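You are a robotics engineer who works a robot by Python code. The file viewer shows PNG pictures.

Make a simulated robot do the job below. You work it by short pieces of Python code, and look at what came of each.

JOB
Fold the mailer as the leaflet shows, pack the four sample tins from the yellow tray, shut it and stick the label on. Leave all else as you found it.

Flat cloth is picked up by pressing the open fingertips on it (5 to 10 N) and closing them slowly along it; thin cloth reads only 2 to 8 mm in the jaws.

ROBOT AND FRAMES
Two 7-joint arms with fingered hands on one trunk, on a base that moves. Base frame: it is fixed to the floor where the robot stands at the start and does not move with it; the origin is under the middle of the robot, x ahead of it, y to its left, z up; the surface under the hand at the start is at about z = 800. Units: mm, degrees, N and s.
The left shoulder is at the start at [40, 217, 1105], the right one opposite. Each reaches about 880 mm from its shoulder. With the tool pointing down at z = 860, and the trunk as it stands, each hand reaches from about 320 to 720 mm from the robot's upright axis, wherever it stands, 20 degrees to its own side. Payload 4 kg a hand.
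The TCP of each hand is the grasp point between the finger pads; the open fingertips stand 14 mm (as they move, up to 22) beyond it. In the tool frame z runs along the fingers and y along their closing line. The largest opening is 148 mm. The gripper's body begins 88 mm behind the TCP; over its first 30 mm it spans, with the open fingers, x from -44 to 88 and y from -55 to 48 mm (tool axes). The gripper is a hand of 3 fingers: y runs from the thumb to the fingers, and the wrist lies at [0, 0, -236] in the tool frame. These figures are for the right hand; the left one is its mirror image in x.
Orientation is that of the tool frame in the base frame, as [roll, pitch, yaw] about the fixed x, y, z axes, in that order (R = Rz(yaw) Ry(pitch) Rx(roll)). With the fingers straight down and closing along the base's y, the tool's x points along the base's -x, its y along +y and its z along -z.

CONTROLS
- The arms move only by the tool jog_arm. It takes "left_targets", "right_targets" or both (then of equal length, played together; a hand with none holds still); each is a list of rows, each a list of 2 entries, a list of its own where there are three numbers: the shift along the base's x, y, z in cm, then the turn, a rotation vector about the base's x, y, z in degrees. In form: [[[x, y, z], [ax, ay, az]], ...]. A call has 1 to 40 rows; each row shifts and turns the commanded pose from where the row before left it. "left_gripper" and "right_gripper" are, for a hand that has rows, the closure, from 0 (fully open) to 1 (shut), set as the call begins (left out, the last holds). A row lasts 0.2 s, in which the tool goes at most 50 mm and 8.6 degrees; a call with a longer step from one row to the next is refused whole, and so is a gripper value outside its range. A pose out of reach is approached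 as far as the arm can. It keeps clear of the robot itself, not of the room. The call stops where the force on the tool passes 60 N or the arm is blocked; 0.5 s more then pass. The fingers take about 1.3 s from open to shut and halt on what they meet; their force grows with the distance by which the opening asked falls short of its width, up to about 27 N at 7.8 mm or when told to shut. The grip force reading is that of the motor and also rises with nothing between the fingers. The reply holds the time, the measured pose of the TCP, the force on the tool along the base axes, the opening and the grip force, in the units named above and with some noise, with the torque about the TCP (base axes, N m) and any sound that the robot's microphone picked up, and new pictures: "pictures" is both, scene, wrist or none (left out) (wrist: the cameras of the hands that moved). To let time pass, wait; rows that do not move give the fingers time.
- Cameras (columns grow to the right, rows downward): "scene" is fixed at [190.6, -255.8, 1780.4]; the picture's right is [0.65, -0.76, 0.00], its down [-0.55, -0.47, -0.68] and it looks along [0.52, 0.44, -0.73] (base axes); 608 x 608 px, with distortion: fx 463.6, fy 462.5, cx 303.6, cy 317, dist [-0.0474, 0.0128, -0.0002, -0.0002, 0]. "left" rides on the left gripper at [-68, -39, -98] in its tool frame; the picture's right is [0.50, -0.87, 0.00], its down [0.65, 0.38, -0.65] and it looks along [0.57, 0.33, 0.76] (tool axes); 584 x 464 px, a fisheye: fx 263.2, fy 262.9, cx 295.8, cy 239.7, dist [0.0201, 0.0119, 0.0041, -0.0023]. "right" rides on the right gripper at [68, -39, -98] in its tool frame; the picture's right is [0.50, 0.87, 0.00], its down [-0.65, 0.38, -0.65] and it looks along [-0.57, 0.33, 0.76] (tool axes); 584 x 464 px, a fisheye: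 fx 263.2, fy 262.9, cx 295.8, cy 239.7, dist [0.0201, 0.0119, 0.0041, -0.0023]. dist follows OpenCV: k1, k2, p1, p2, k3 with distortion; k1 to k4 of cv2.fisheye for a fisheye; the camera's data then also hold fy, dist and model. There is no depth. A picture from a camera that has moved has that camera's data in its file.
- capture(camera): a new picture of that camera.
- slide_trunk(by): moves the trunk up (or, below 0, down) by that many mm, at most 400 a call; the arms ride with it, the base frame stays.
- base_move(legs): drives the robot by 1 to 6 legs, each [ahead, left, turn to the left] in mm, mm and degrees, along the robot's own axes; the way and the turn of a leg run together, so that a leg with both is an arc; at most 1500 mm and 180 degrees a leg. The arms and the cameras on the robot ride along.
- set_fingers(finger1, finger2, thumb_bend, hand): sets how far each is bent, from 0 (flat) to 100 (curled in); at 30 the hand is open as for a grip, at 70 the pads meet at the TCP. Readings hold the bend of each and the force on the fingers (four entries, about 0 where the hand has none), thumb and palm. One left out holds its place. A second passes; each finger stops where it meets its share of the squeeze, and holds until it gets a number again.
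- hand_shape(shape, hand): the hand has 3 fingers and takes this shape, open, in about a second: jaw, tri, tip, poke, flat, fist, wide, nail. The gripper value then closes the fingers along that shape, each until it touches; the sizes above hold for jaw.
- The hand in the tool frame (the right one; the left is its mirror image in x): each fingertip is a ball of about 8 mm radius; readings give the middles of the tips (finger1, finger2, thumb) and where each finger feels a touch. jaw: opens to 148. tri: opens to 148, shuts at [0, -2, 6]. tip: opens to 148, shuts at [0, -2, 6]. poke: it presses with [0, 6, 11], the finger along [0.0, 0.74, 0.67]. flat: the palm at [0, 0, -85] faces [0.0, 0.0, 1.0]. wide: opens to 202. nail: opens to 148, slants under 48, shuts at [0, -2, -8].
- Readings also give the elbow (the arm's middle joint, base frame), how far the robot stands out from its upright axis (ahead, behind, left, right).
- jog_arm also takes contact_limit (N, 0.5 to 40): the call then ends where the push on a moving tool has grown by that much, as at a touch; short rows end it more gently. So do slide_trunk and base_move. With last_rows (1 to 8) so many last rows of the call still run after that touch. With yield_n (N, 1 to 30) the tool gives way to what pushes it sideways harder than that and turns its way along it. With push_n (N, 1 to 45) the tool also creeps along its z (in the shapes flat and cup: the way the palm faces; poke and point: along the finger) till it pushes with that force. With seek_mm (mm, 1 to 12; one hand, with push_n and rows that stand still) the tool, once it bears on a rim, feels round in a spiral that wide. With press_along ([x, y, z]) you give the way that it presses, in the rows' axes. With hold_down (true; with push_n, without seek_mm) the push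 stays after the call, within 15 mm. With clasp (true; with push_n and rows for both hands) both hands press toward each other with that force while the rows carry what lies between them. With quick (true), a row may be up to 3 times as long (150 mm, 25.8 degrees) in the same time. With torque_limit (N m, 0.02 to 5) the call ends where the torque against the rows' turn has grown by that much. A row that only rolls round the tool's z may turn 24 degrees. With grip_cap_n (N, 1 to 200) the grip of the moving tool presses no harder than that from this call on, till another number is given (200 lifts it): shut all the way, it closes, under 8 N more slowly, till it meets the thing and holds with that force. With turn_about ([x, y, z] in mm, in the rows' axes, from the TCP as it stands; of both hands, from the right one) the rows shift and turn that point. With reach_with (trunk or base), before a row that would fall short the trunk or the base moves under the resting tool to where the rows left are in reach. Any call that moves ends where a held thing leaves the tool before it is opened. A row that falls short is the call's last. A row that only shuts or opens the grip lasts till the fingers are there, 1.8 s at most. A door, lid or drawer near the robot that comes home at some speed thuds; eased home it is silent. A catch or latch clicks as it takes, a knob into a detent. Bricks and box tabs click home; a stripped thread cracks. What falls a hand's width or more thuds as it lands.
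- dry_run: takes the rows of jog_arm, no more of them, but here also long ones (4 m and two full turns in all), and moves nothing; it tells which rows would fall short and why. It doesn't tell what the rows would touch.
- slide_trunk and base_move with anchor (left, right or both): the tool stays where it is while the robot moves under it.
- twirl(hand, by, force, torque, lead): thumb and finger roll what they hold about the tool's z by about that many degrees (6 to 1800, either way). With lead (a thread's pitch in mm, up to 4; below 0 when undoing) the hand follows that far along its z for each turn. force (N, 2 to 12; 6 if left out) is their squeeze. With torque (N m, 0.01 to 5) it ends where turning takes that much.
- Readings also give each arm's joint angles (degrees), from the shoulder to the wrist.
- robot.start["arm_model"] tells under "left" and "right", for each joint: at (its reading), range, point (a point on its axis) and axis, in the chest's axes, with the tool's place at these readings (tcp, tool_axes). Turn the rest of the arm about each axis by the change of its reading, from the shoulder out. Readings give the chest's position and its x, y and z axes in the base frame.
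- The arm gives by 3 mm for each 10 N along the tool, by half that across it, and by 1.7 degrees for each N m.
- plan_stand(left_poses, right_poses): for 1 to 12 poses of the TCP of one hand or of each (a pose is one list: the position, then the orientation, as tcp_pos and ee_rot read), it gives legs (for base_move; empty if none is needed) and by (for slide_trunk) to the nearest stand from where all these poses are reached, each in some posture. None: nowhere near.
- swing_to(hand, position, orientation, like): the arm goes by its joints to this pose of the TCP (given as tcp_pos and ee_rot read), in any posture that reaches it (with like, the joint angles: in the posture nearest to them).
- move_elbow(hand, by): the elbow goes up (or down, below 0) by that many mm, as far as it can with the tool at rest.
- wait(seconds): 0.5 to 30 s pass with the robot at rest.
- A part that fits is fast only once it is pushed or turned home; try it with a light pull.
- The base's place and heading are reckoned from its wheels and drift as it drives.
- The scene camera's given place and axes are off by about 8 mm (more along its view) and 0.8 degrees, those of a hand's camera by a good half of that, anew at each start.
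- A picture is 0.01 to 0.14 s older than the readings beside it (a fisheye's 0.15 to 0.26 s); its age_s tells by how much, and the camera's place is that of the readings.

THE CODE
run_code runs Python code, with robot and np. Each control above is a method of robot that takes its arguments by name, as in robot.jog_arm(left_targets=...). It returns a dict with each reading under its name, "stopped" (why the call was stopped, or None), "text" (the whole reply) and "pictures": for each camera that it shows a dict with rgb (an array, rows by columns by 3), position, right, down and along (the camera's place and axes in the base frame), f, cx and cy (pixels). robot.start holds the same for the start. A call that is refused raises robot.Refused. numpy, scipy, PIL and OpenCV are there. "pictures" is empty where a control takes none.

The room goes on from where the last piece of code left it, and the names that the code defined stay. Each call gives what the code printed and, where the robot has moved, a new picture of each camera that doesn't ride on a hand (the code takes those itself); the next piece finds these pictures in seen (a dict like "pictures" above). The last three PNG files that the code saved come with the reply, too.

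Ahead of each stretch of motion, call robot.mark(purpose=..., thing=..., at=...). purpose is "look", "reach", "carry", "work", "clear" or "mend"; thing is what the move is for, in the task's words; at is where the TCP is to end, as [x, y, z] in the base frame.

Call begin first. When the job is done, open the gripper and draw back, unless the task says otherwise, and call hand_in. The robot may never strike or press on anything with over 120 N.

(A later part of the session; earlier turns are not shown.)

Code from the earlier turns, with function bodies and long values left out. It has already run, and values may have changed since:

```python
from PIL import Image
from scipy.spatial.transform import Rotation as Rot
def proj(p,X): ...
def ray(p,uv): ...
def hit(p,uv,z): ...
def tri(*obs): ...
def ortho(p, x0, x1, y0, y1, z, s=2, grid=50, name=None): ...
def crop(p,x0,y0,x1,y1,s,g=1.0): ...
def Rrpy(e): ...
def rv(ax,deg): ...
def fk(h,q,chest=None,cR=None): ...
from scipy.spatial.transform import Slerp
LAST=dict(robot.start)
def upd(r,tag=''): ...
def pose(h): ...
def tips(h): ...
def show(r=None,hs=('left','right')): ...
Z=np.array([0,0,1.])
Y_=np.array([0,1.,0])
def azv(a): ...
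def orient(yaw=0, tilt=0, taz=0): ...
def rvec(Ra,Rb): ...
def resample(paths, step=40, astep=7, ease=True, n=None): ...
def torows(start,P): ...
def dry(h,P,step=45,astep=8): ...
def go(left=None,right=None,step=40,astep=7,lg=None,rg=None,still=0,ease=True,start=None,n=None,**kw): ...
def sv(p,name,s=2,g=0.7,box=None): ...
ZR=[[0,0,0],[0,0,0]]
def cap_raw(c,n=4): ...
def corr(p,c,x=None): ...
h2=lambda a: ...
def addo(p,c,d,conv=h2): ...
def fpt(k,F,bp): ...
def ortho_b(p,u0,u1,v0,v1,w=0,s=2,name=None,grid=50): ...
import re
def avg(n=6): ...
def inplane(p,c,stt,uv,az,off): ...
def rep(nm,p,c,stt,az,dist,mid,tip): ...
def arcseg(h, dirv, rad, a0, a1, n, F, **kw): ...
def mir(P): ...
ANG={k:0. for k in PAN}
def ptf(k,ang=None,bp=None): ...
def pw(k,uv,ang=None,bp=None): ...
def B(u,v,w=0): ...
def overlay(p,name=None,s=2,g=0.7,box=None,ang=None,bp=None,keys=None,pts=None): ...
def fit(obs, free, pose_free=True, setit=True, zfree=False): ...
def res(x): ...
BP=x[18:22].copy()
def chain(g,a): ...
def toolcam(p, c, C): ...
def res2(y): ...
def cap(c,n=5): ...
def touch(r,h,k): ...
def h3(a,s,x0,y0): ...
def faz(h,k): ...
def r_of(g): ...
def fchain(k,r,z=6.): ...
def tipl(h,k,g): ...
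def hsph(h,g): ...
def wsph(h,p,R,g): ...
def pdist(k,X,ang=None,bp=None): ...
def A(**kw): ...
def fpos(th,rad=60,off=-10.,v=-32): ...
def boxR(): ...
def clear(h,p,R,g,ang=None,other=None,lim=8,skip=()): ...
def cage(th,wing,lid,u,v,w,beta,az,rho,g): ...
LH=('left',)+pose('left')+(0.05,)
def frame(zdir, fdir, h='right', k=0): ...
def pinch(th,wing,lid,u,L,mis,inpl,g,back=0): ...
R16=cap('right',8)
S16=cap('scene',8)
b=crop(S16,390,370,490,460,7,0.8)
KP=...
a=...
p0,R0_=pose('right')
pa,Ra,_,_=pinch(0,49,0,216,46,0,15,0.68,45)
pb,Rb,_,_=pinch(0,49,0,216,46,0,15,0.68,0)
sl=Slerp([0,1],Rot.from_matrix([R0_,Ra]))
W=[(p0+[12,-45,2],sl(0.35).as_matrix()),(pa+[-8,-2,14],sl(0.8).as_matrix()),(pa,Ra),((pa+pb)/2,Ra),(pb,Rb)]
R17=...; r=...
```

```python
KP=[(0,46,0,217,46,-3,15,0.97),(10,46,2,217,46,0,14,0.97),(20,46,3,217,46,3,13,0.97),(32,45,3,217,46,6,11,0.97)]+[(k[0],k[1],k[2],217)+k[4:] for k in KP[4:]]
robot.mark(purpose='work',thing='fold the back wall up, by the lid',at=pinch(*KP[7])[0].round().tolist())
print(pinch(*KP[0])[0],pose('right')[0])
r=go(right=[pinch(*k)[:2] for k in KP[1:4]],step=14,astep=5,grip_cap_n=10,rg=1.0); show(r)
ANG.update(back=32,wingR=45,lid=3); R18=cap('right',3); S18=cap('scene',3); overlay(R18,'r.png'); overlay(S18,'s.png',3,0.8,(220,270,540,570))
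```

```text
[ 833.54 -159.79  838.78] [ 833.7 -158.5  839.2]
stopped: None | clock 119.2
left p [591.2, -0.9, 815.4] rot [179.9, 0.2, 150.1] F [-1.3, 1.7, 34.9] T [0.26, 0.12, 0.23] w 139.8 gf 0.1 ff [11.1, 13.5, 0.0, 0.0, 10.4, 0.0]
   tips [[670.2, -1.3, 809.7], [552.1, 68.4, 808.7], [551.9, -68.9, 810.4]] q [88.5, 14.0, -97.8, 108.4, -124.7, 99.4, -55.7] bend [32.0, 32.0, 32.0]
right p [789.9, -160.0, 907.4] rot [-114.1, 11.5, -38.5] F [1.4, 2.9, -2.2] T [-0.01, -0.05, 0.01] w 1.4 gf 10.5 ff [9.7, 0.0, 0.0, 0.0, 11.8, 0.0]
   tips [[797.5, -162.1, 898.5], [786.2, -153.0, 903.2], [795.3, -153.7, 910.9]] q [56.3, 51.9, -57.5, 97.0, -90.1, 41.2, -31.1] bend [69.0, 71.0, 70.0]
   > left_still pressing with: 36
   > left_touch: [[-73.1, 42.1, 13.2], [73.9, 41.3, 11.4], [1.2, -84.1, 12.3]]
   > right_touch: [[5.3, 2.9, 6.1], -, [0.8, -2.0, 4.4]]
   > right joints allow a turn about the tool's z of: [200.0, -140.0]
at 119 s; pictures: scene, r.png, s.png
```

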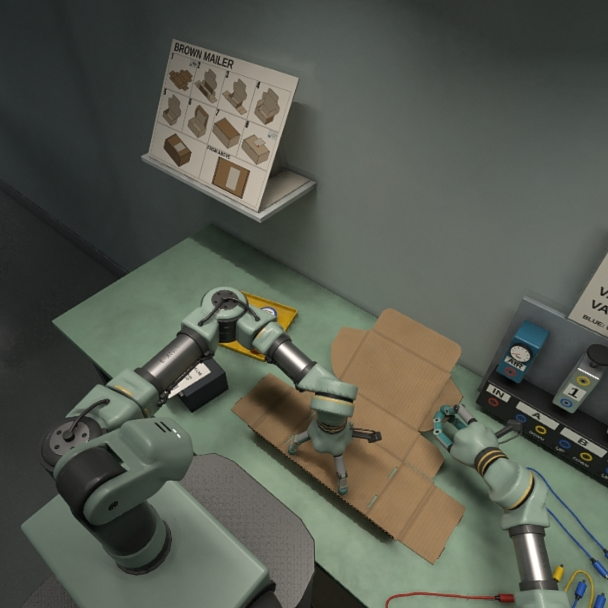

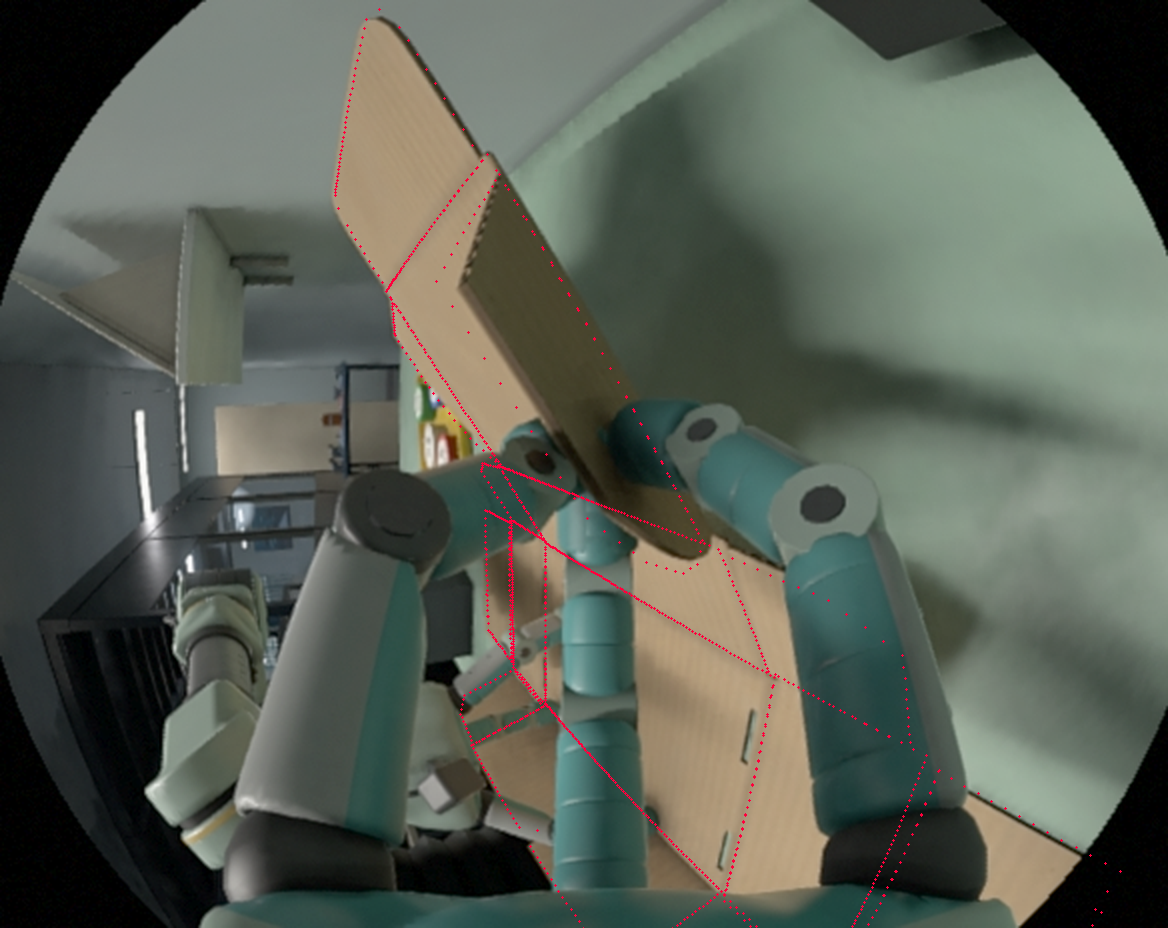

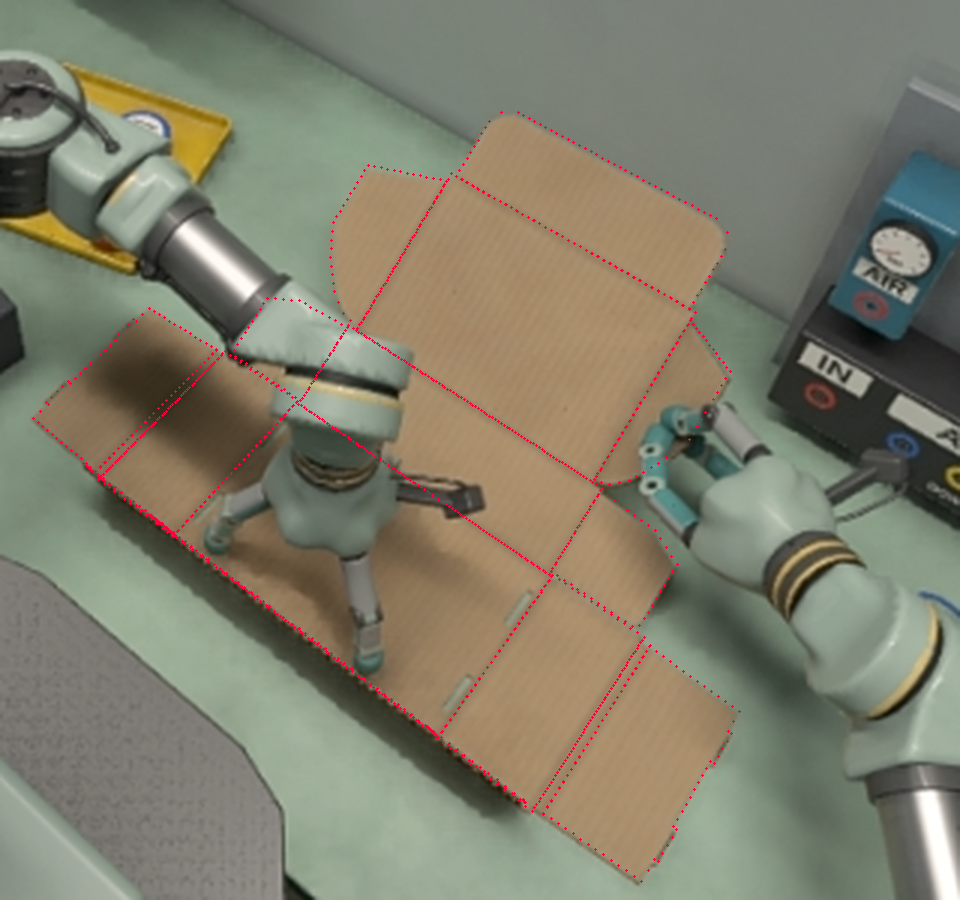

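```python
Kq=[(45,45,3,217,46,8,9,0.97),(56,45,3,217,46,9,7,0.97),(66,44,3,217,46,10,5,0.97)]
r=go(right=[pinch(*k)[:2] for k in Kq],step=16,astep=5,still=2); show(r,['right'])
Kq=[(56,45,2,217,46,9,7,0.97),(45,45,1,217,46,8,9,0.97),(35,45,0,217,46,7,10,0.97)]
r=go(right=[pinch(*k)[:2] for k in Kq],step=20,astep=6,still=2); show(r,['right'])
ANG.update(back=35,wingR=42,lid=0)
RH2=boxR()@orient(60); pH2=B(2,250,14); g2=0.11
print(clear('left',pH2,RH2,g2,lim=12))
for th in(70,90,105,120,136,142): print(th,clear('left',pH2,RH2,g2,A(back=th,lid=4),lim=15,skip=['inL','stripL','outL','disp','tray']))
pl,Rl=pose('left'); sl=Slerp([0,1],Rot.from_matrix([Rl,RH2]))
WL=[(np.array([606,70,872.]),sl(0.2).as_matrix()),(np.array([614,170,872.]),sl(0.7).as_matrix()),(pH2+[0,0,32],RH2),(pH2+[0,0,3],RH2)]
for p,R in WL: print(clear('left',p,R,g2,lim=12))
print(dry('left',[(pl+[0,0,30],Rl)]+WL))
```

```text
stopped: None | clock 121.7
right p [715.9, -164.6, 946.0] rot [-97.0, -13.1, -31.5] F [1.5, 1.0, -2.4] T [0.02, -0.02, -0.05] w 1.4 gf 10.2 ff [10.3, 0.1, 0.0, 0.1, 12.4, 0.0]
   tips [[727.1, -165.5, 942.1], [714.0, -157.9, 940.3], [717.9, -158.5, 951.8]] q [34.3, 58.1, -39.5, 112.6, -73.9, 26.7, -67.0] bend [68.0, 71.0, 70.0]
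   > left_mean force: [-0.76, 3.35, 35.21]
   > left_still pressing with: 36
   > left_touch: [[-71.5, 42.7, 13.2], [72.8, 41.7, 11.8], [1.1, -85.2, 12.9]]
   > right_mean force: [1.42, 1.96, -2.54]
   > right_touch: [[5.2, 4.2, 6.2], -, [1.4, -1.6, 5.2]]
   > right joints allow a turn about the tool's z of: [360.0, -100.0]
stopped: None | clock 123.7
right p [787.6, -163.2, 912.1] rot [-113.9, 12.3, -36.4] F [1.8, 0.9, 0.7] T [0.01, -0.01, 0.01] w 1.3 gf 9.9 ff [9.6, 0.0, 0.0, 0.0, 0.0, 0.1]
   tips [[795.2, -164.9, 903.1], [784.6, -156.6, 908.8], [792.8, -157.4, 915.9]] q [56.3, 51.7, -56.4, 95.1, -85.4, 44.1, -37.1] bend [69.0, 71.0, 70.0]
   > left_mean force: [-0.75, 2.05, 35.58]
   > left_still pressing with: 36
   > left_touch: [[-72.5, 42.1, 13.0], [72.8, 41.9, 13.8], [-0.9, -84.0, 13.4]]
   > right_mean force: [1.17, 0.67, 0.23]
   > right_touch: [[5.6, 3.0, 6.0], -, -]
   > right joints allow a turn about the tool's z of: [300.0, -130.0]
['outL/f2T 10', 'stripL/f2T 5', 'inL/f1T 0', 'table/f0T 2']
70 ['table/f0T 2']
90 ['table/f0T 2']
105 ['earBL/f2m 14', 'table/f0T 2']
120 ['earBL/f2d 14', 'table/f0T 2']
136 ['earBL/f2d 14', 'table/f0T 2']
142 ['earBL/f2T 14', 'table/f0T 2']
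[]
[]
[]
['outL/f2T 11', 'stripL/f2T 7', 'inL/f1T 3', 'table/f0T 5']
every row is in reach
left fingertips at the last pose, as now bent (base frame): [[614.0, 312.0, 797.0], [547.0, 194.0, 796.0], [682.0, 196.0, 797.0]]
at 124 s; pictures: scene
```

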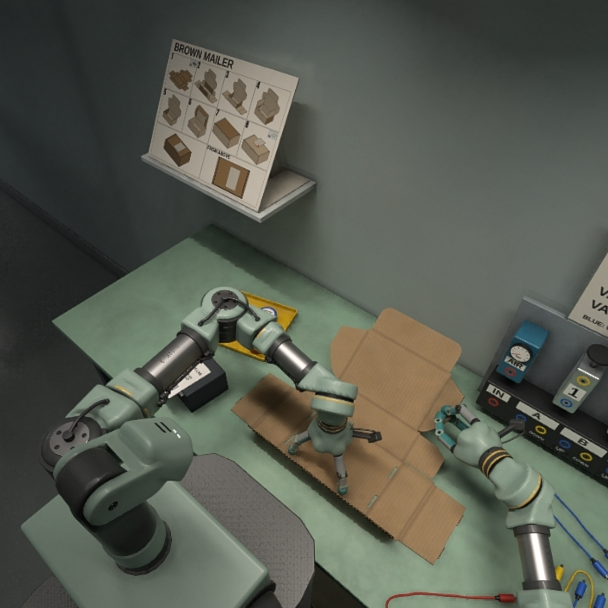

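```python
import ast
def cmd(h):
    t=robot.dry_run(**{h+'_targets':[ZR]})['text']; m=re.search(r'\(base frame\): (\[\[.*\]\])',t)
    T=np.array(ast.literal_eval(m.group(1))); p,R=pose(h); return p+(T-tips(h)).mean(0),R
print(cmd('left')[0],pose('left')[0],cmd('right')[0],pose('right')[0])
robot.mark(purpose='reach',thing='hold the left side panel down',at=pH2.round().tolist())
pc,Rc=cmd('left')
r=go(left=[(np.array([pl[0],pl[1],pl[2]+24]),Rl)]+WL,start={'left':(pc,Rc)},step=35,lg=g2); show(r,['left'])
r=upd(robot.jog_arm(left_targets=[ZR]*7,push_n=28,press_along=[0,0,-1],hold_down=True)); show(r)
R19=cap('right',3); S19=cap('scene',3); L19=cap('left',3); overlay(R19,'r.png'); overlay(L19,'l.png'); overlay(S19,'s.png',3,0.8,(200,270,540,570))
```

```text
[590.58  -0.3  799.57] [591.3  -0.9 815.6] [ 788.08 -162.23  910.51] [ 787.6 -163.2  912.1]
stopped: stopped in row 4 (left hand): the held thing left the tool; the commanded pose is now the measured one | clock 124.8
left p [593.5, 5.6, 834.8] rot [180.0, -0.1, 151.7] F [0.9, -0.7, -0.7] T [0.01, 0.01, 0.03] w 122.4 gf 0.0 ff [0.0, 0.0, 0.0, 0.1, 0.0, 0.0]
   tips [[666.8, 9.2, 827.2], [556.1, 67.2, 827.7], [558.4, -59.9, 828.6]] q [91.0, 15.2, -97.0, 109.8, -122.6, 100.4, -54.6] bend [35.0, 35.0, 37.0]
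   > right_touch: [[5.2, 3.1, 5.5], -, -]
   > left joints allow a turn about the tool's z of: [120.0, -250.0]
   > stopped in row 4 (left hand): the held thing left the tool; the commanded pose is now the measured one
stopped: None | clock 127.0
left p [593.9, 7.0, 815.8] rot [-179.9, 0.0, 151.6] F [-1.1, 3.6, 27.5] T [0.11, 0.27, -0.06] w 130.2 gf 0.0 ff [7.5, 10.9, 0.0, 0.0, 9.5, 0.0]
   tips [[667.9, 9.9, 811.3], [554.5, 70.7, 810.5], [558.7, -58.5, 809.7]] q [89.1, 15.1, -98.3, 108.9, -124.1, 98.7, -54.4] bend [34.0, 34.0, 35.0]
right p [789.0, -163.1, 911.0] rot [-113.7, 12.3, -36.4] F [0.0, 0.0, -0.6] T [0.01, 0.02, -0.02] w 1.3 gf 9.7 ff [10.3, 0.0, 0.1, 0.0, 0.1, 0.0]
   tips [[796.6, -164.8, 902.0], [786.0, -156.5, 907.7], [794.2, -157.3, 914.9]] q [56.2, 51.8, -56.4, 95.2, -85.5, 44.0, -37.0] bend [69.0, 71.0, 70.0]
   > left_mean force: [-0.24, 1.31, 13.52]
   > left_still pressing with: 28
   > left_touch: [[-68.7, 38.2, 12.7], [68.7, 38.7, 13.6], [0.5, -79.0, 13.4]]
   > right_mean force: [0.16, -0.17, -0.34]
   > right_touch: [[5.0, 2.2, 5.4], -, -]
   > left joints allow a turn about the tool's z of: [130.0, -250.0]
at 127 s; pictures: scene, r.png, l.png, s.png
```

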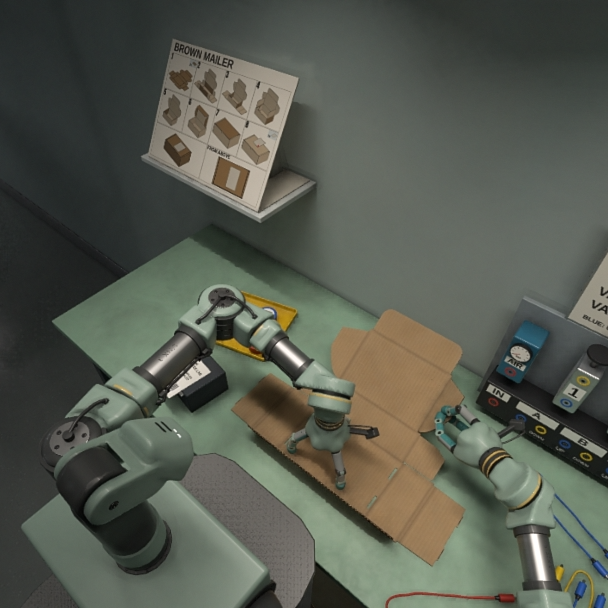

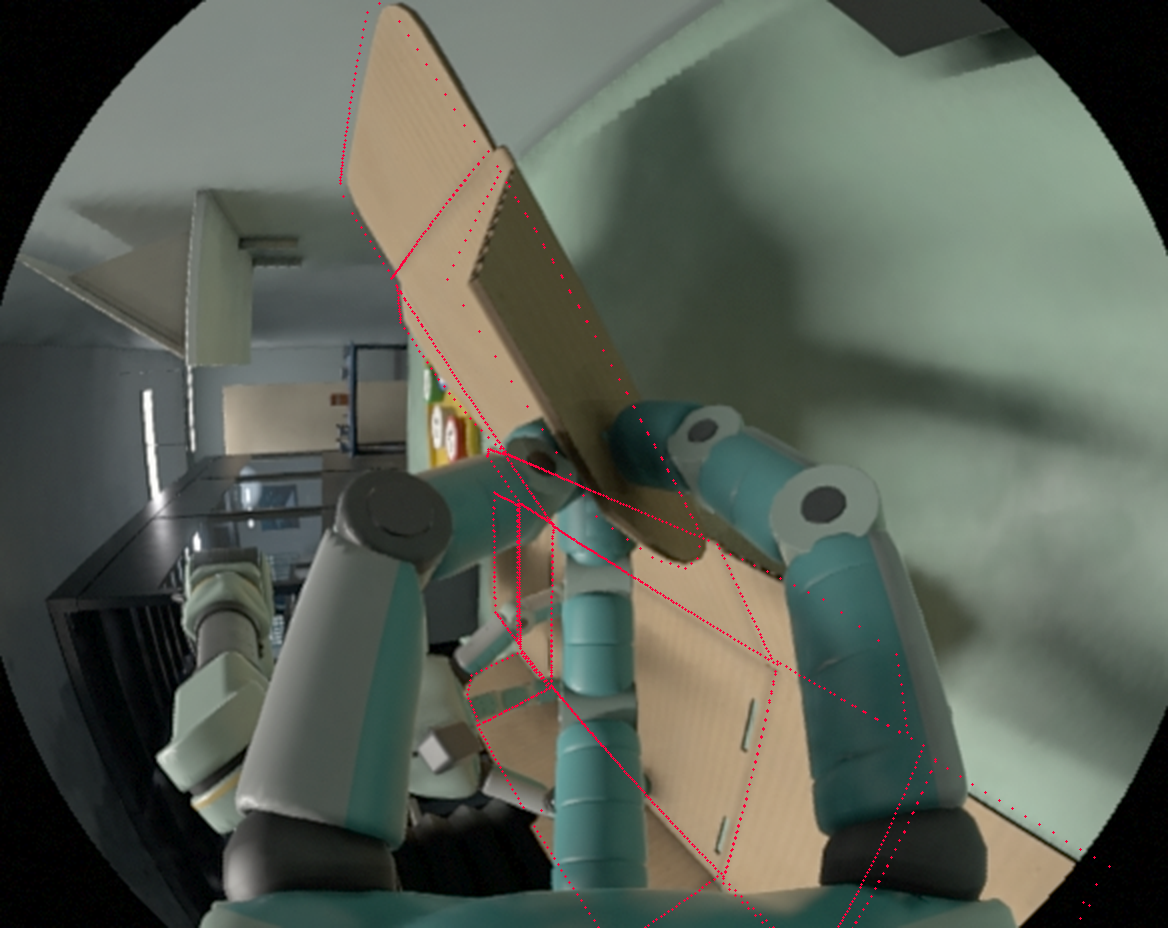

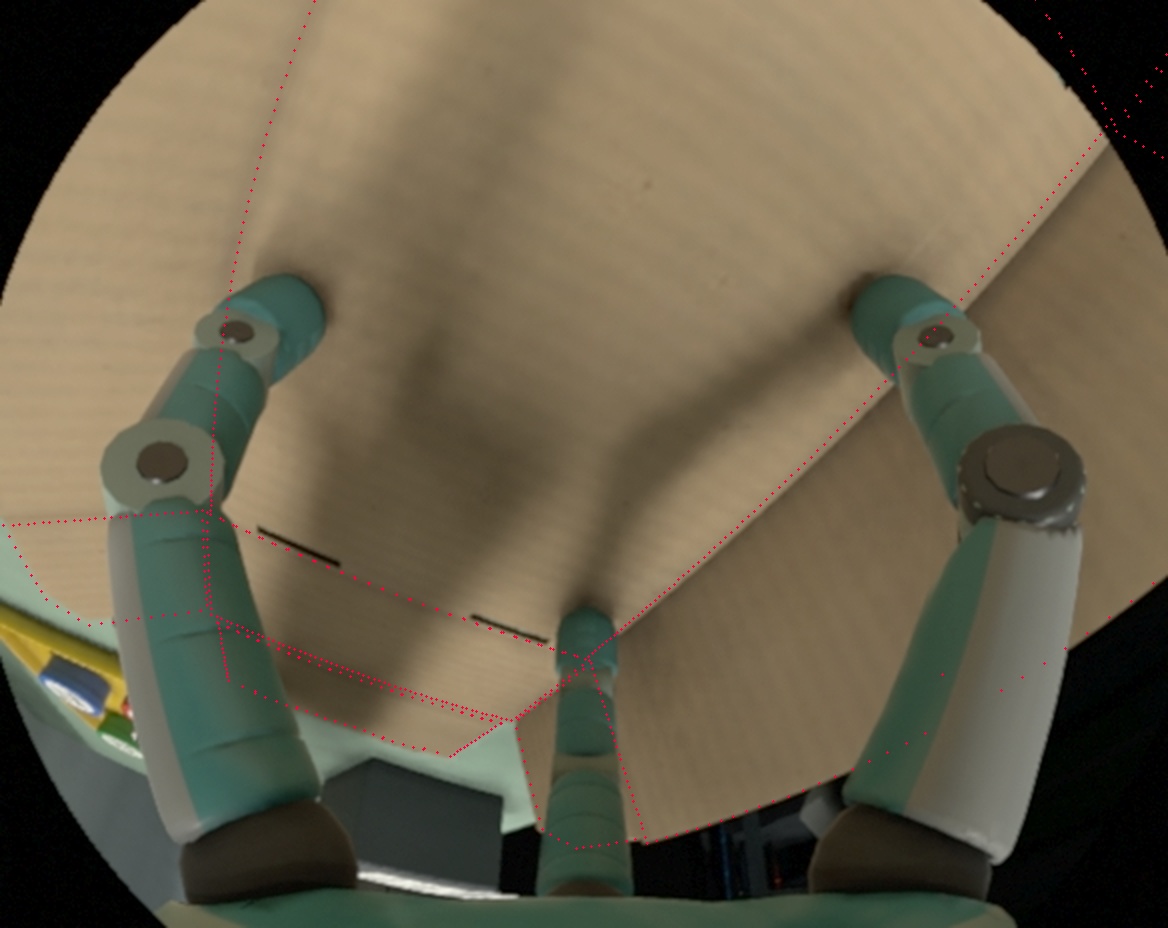

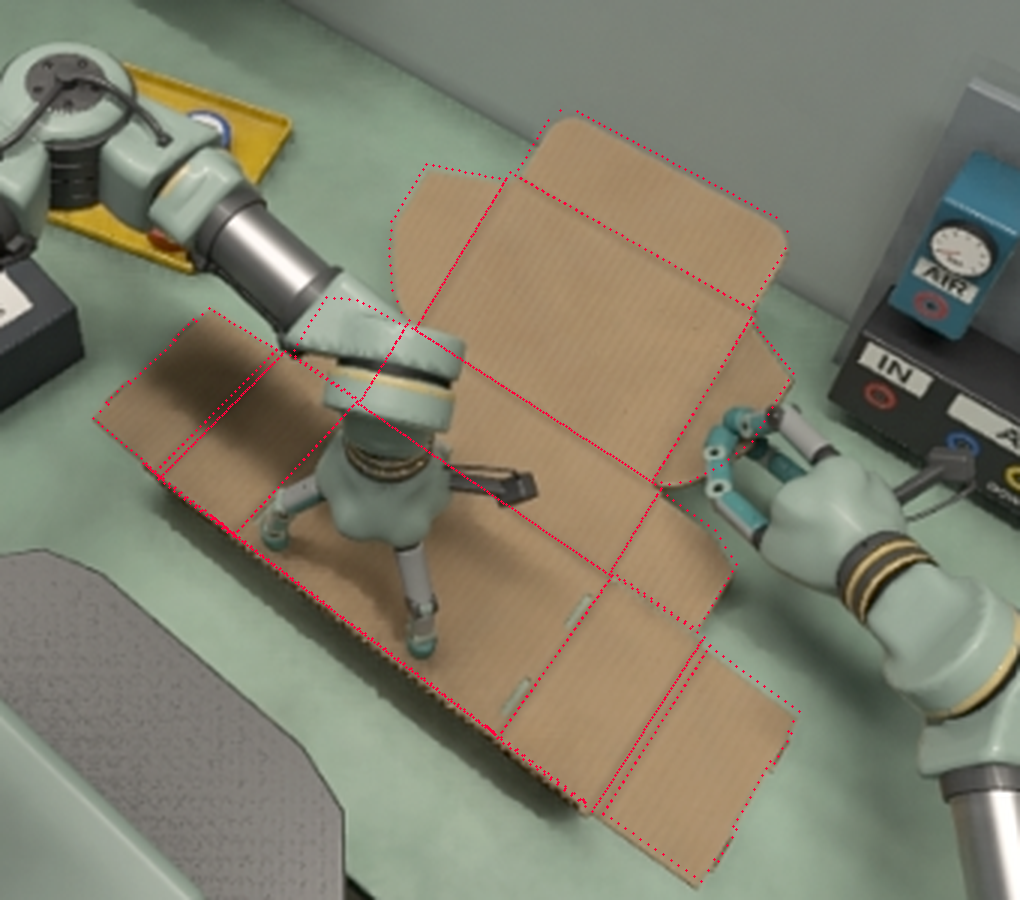

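```python
_go=go
class Stop(Exception): pass
def go(*a,ok=False,**k):
    r=_go(*a,**k)
    if r['stopped'] and not ok: show(r); raise Stop(r['stopped'])
    return r
robot.mark(purpose='reach',thing='hold the left side panel down',at=pH2.round().tolist())
pl,Rl=pose('left'); pc,Rc=cmd('left')
r=go(left=[(pl+[0,0,24],Rl)]+WL,start={'left':(pc,Rc)},step=35); show(r,['left'])
r=upd(robot.jog_arm(left_targets=[ZR]*7,push_n=28,press_along=[0,0,-1],hold_down=True)); show(r)
R19=cap('right',3); S19=cap('scene',3); L19=cap('left',3); overlay(R19,'r.png'); overlay(L19,'l.png'); overlay(S19,'s.png',3,0.8,(200,270,540,570))
```

```text
stopped: None | clock 130.8
left p [614.2, 234.0, 818.5] rot [179.9, -0.1, -119.3] F [-0.1, 0.6, -0.2] T [0.06, -0.03, 0.0] w 131.7 gf 0.0 ff [0.0, 0.0, 0.0, 0.0, 0.0, 0.0]
   tips [[612.8, 308.0, 812.8], [550.7, 196.8, 812.4], [679.1, 197.8, 812.2]] q [83.4, 50.0, -90.3, 117.1, -129.7, 105.5, 4.7] bend [34.0, 35.0, 34.0]
   > right_touch: [[4.5, 2.9, 5.8], -, -]
   > left joints allow a turn about the tool's z of: [190.0, -190.0]
stopped: None | clock 132.5
left p [616.8, 232.2, 814.3] rot [179.9, -1.2, -119.4] F [1.9, 4.7, 29.8] T [-0.47, 0.77, -0.11] w 132.2 gf 0.0 ff [5.3, 17.6, 0.0, 0.0, 6.6, 0.0]
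   tips [[615.4, 307.0, 807.3], [551.5, 196.0, 809.5], [681.6, 195.8, 808.0]] q [82.5, 49.9, -89.9, 115.4, -128.6, 104.4, 3.4] bend [34.0, 34.0, 34.0]
right p [788.4, -163.2, 910.6] rot [-113.9, 12.3, -36.4] F [-0.2, -0.2, -0.4] T [-0.02, 0.04, -0.02] w 1.3 gf 9.8 ff [10.2, 0.0, 0.1, 0.0, 0.0, 0.0]
   tips [[796.0, -164.9, 901.6], [785.4, -156.6, 907.3], [793.6, -157.4, 914.4]] q [56.2, 51.8, -56.4, 95.2, -85.5, 44.0, -37.1] bend [69.0, 71.0, 70.0]
   > left_mean force: [2.06, 3.29, 19.84]
   > left_still pressing with: 28
   > left_touch: [[-70.9, 36.5, 12.8], [69.2, 40.2, 13.0], [0.2, -74.1, 12.4]]
   > right_mean force: [0.13, -0.1, -0.51]
   > right_touch: [[4.1, 2.8, 6.0], -, -]
   > left joints allow a turn about the tool's z of: [190.0, -190.0]
at 133 s; pictures: scene, r.png, l.png, s.png
```

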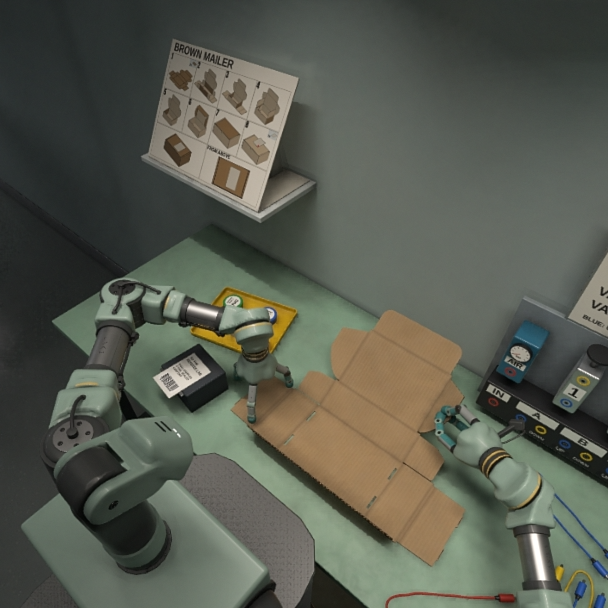

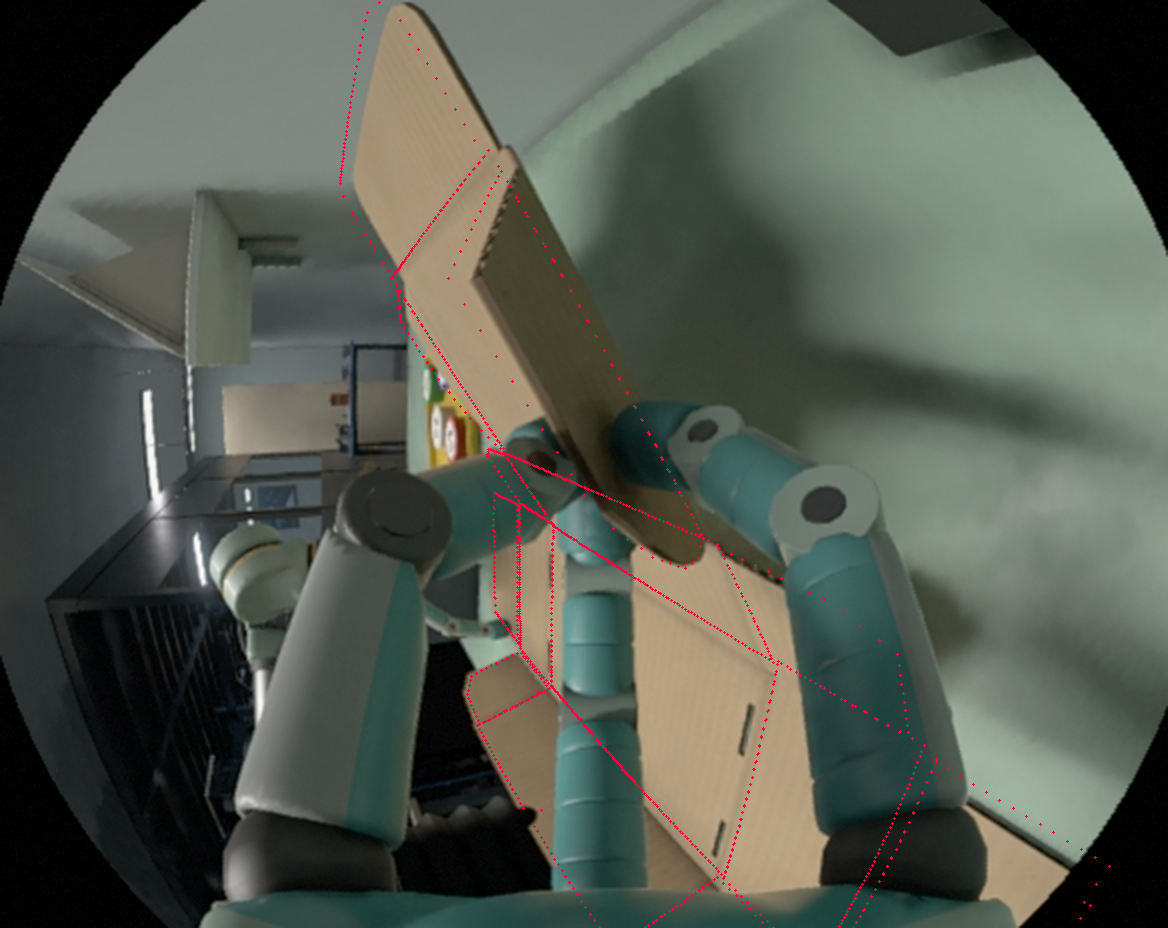

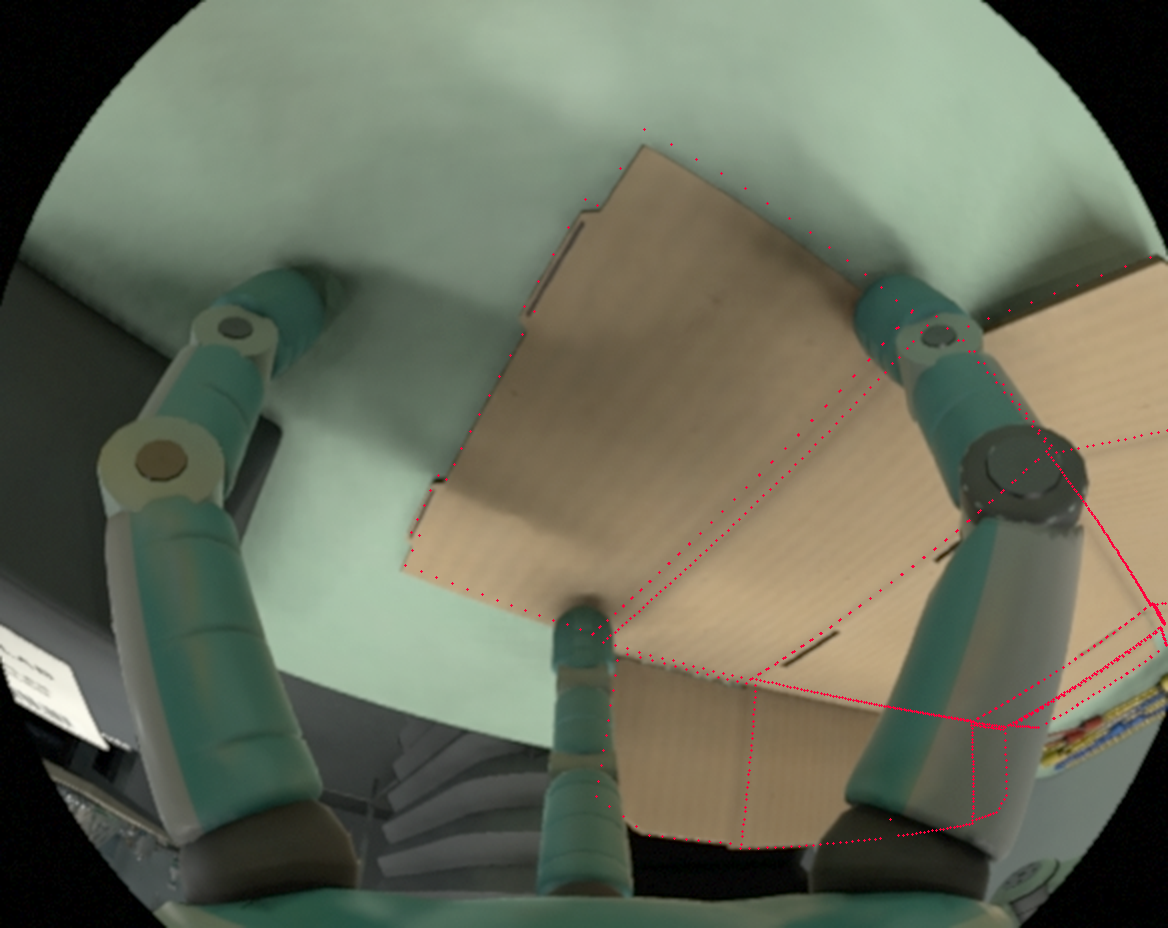

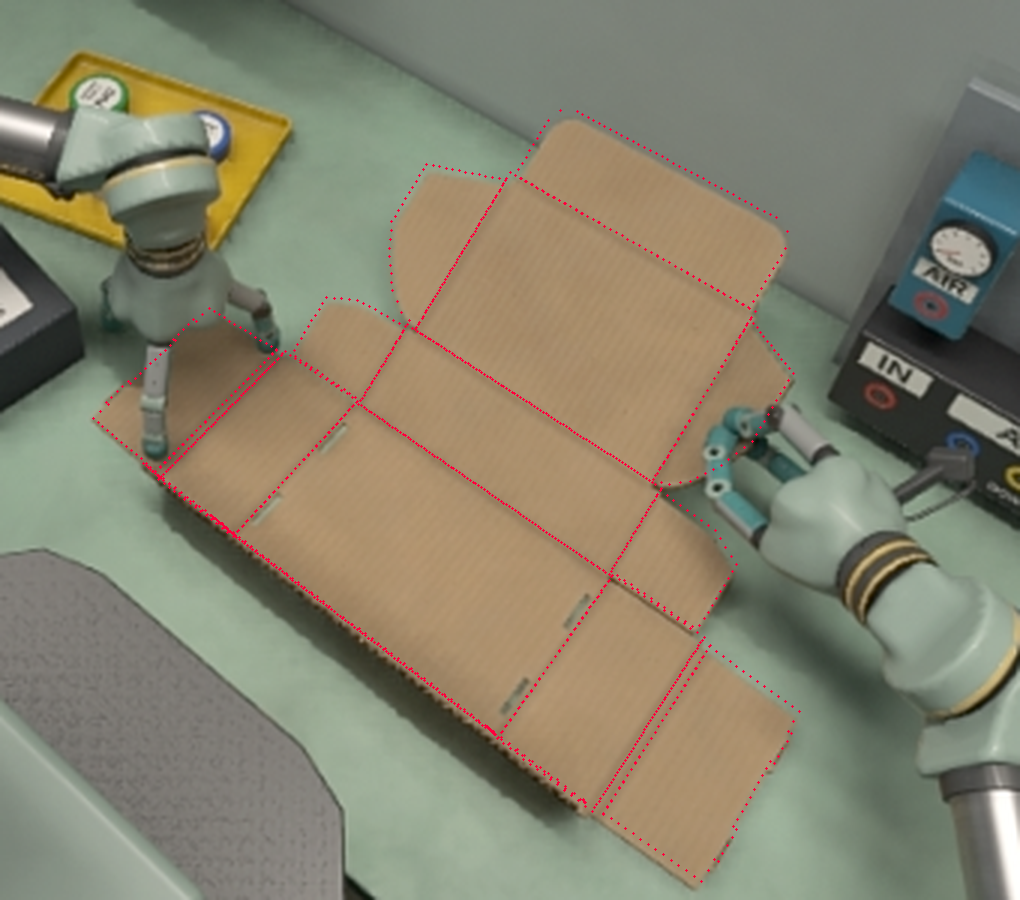

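```python
BP[:3]=[613.8,-17.2,0.4]
print(pinch(34,43,0,219,46,7,10,0.97)[0],pose('right')[0])
robot.mark(purpose='work',thing='fold the back wall up and past upright',at=[572,-168,880])
Kq=[(45,44,1,219,46,8,9,0.97),(58,44,2,219,46,10,6,0.97),(70,44,3,218.5,46,11,3,0.97),(82,43,3,218,46,12,0,0.97),(95,42,4,218,46,13,-4,0.97)]
r=go(right=[pinch(*k)[:2] for k in Kq],step=18,astep=5,still=2); show(r)
ANG.update(back=95,wingR=40,lid=4)
R20=cap('right',3); S20=cap('scene',3); L20=cap('left',3); overlay(R20,'r.png'); overlay(L20,'l.png'); overlay(S20,'s.png',3,0.8,(200,270,540,570))
```

```text
[ 789.37 -164.59  909.94] [ 788.4 -163.2  910.6]
stopped: None | clock 136.0
left p [616.4, 231.7, 814.4] rot [179.7, -1.1, -120.1] F [2.1, 4.8, 26.9] T [-0.39, 0.95, -0.55] w 131.6 gf 0.1 ff [5.1, 18.2, 0.0, 0.1, 5.4, 0.0]
   tips [[616.7, 305.3, 807.6], [552.9, 195.1, 810.3], [681.1, 194.8, 809.4]] q [82.7, 49.7, -90.1, 115.2, -128.6, 104.5, 2.6] bend [35.0, 34.0, 35.0]
right p [639.6, -167.1, 939.6] rot [-88.8, -36.8, -29.5] F [0.3, -1.2, 3.1] T [0.05, -0.02, -0.08] w 1.4 gf 9.9 ff [12.3, 0.0, 0.1, 0.1, 0.9, 0.0]
   tips [[652.0, -167.4, 941.3], [639.7, -161.2, 934.1], [638.6, -160.4, 945.0]] q [9.7, 54.8, -17.4, 120.2, -63.5, 32.9, -110.1] bend [68.0, 71.0, 70.0]
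   > left_mean force: [1.61, 5.24, 27.26]
   > left_still pressing with: 28
   > left_touch: [[-70.0, 36.2, 14.1], [68.6, 39.7, 13.1], [0.9, -75.0, 11.0]]
   > right_mean force: [1.22, -0.88, 2.54]
   > right_touch: [[6.5, 2.8, 6.9], -, [6.0, -13.5, -12.3]]
   > right joints allow a turn about the tool's z of: [360.0, -70.0]
at 136 s; pictures: scene, r.png, l.png, s.png
```

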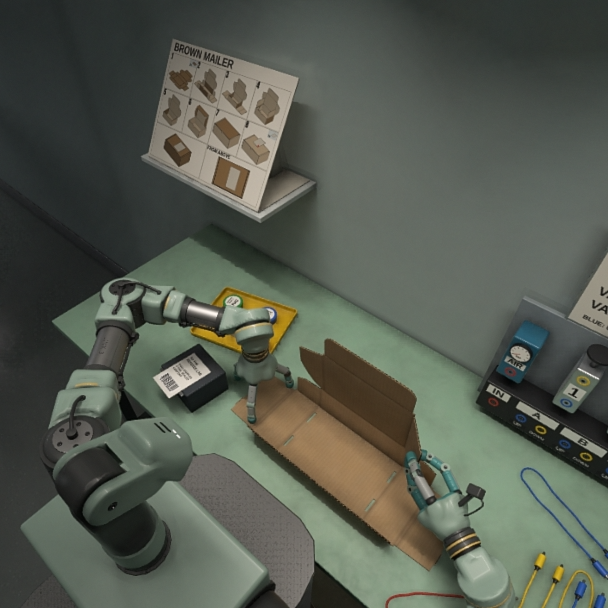

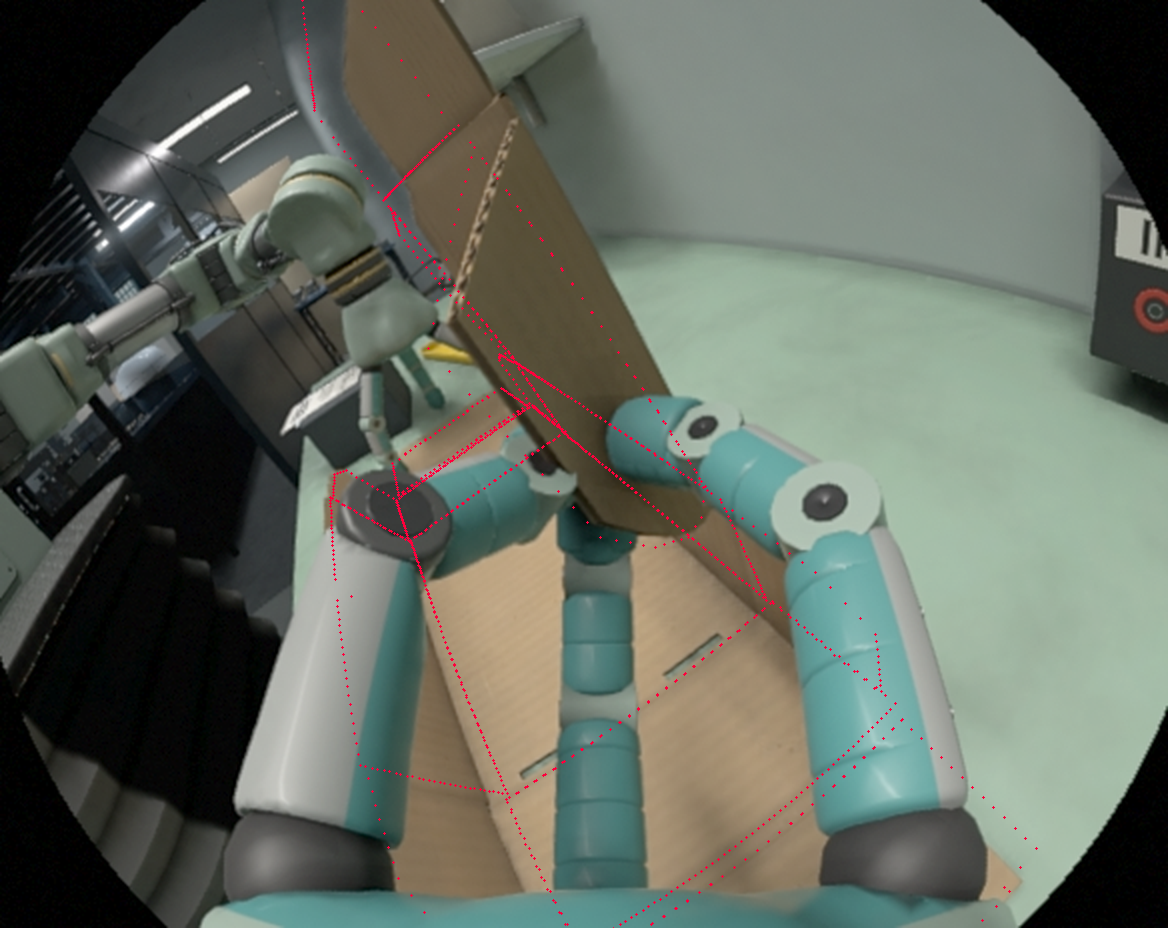

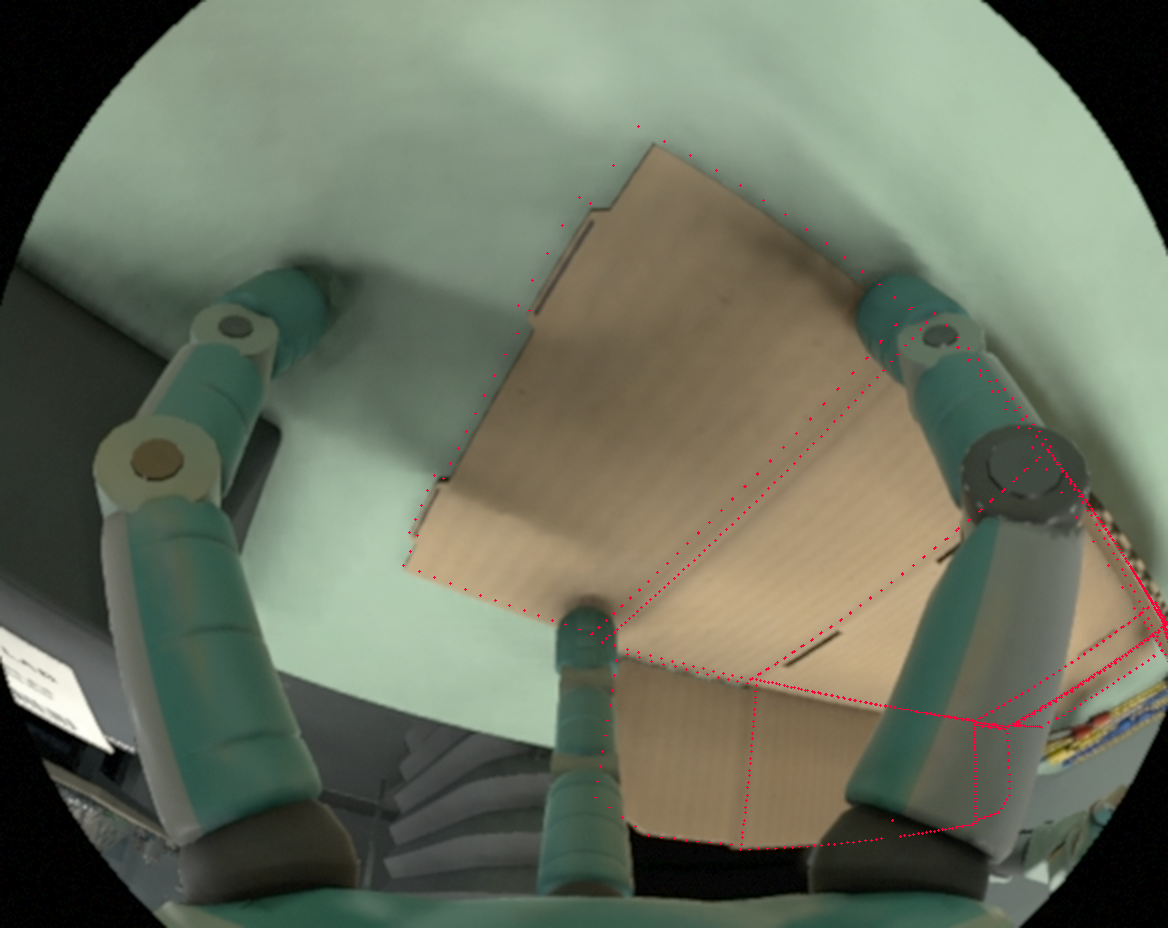

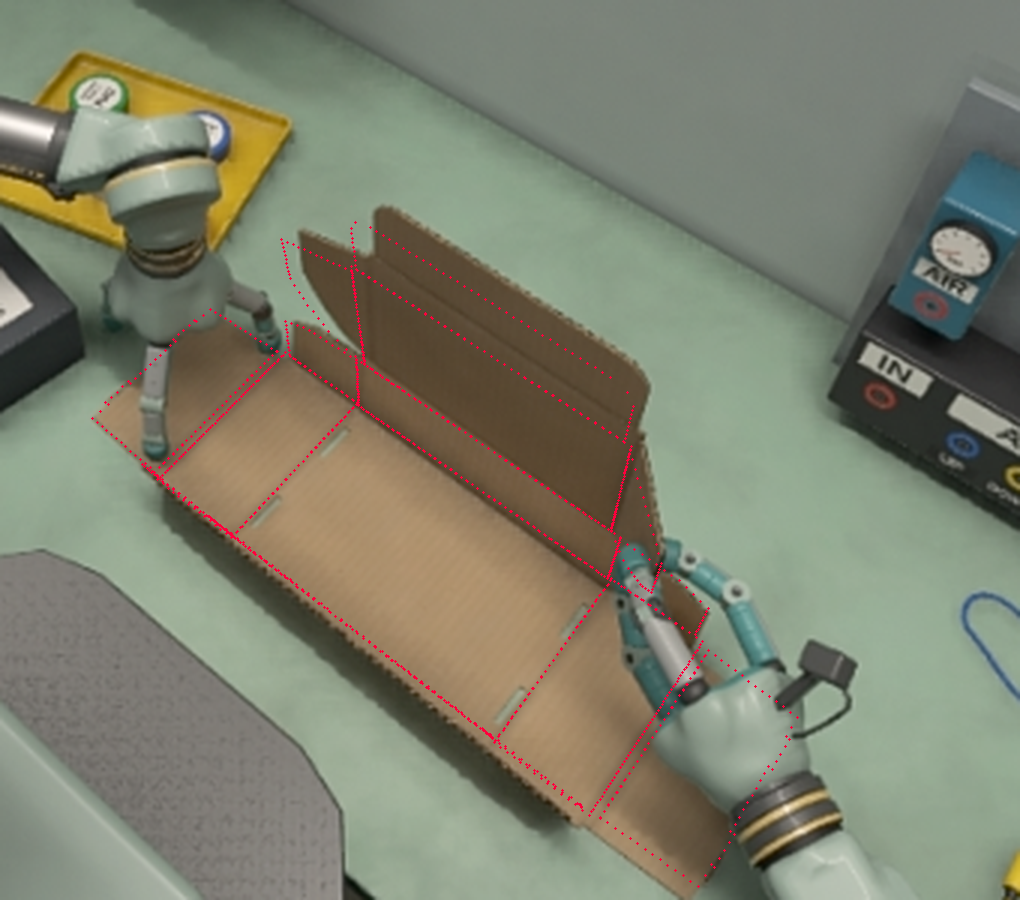

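```python
fit([(R20,'base',(40.4,-114.2),h2((692,654))),(R20,'base',(-24,-114.2),h2((555,755))),(R20,'lid',(300,-109.5),h2((503,97))),(R20,'wingR',(272,-175),h2((452,318))),(R20,'lid',(300,109.5),h2((412,210))),(R20,'inR',(70.2,-275),h2((1021,882))),
     (L20,'inL',(70.2,275),h2((655,146))),(L20,'inL',(-70.2,275),h2((404,570))),(L20,'base',(-40.4,114.2),h2((812,648))),
     (S20,'wingL',(272,175),h3((301,231),3,200,270)),(S20,'earBL',(133.5,190),h3((295,322),3,200,270)),(S20,'base',(-40.4,-114.2),h3((511,706),3,200,270)),(S20,'base',(40.4,114.2),h3((335,443),3,200,270)),(S20,'earBR',(133.5,-190),h3((708,610),3,200,270))],['back','lid','wingR'])
p,R=pose('right'); Rw,tw=ptf('wingR'); print('pinch in wing',Rw.T@(p+R@[2.6,0.6,6]-tw), 'R rel',np.degrees(Rot.from_matrix(Rw.T@R@frame(Y_,-Z).T).as_euler('xyz')))
overlay(S20,'s.png',3,0.8,(200,270,540,570))
```

```text
BP [606.55 -19.91  -0.75 802.  ] {'back': np.float64(83.6), 'lid': np.float64(12.8), 'wingR': np.float64(44.5)} res [ 3.1 12.2  1.3  0.2 12.6  1.2  1.4  0.7  0.8  1.2  1.4  0.5  0.4  1.8]
pinch in wing [ 219.23 -158.81    2.94] R rel [16.53 -1.72  1.6 ]
at 136 s; pictures: s.png
```

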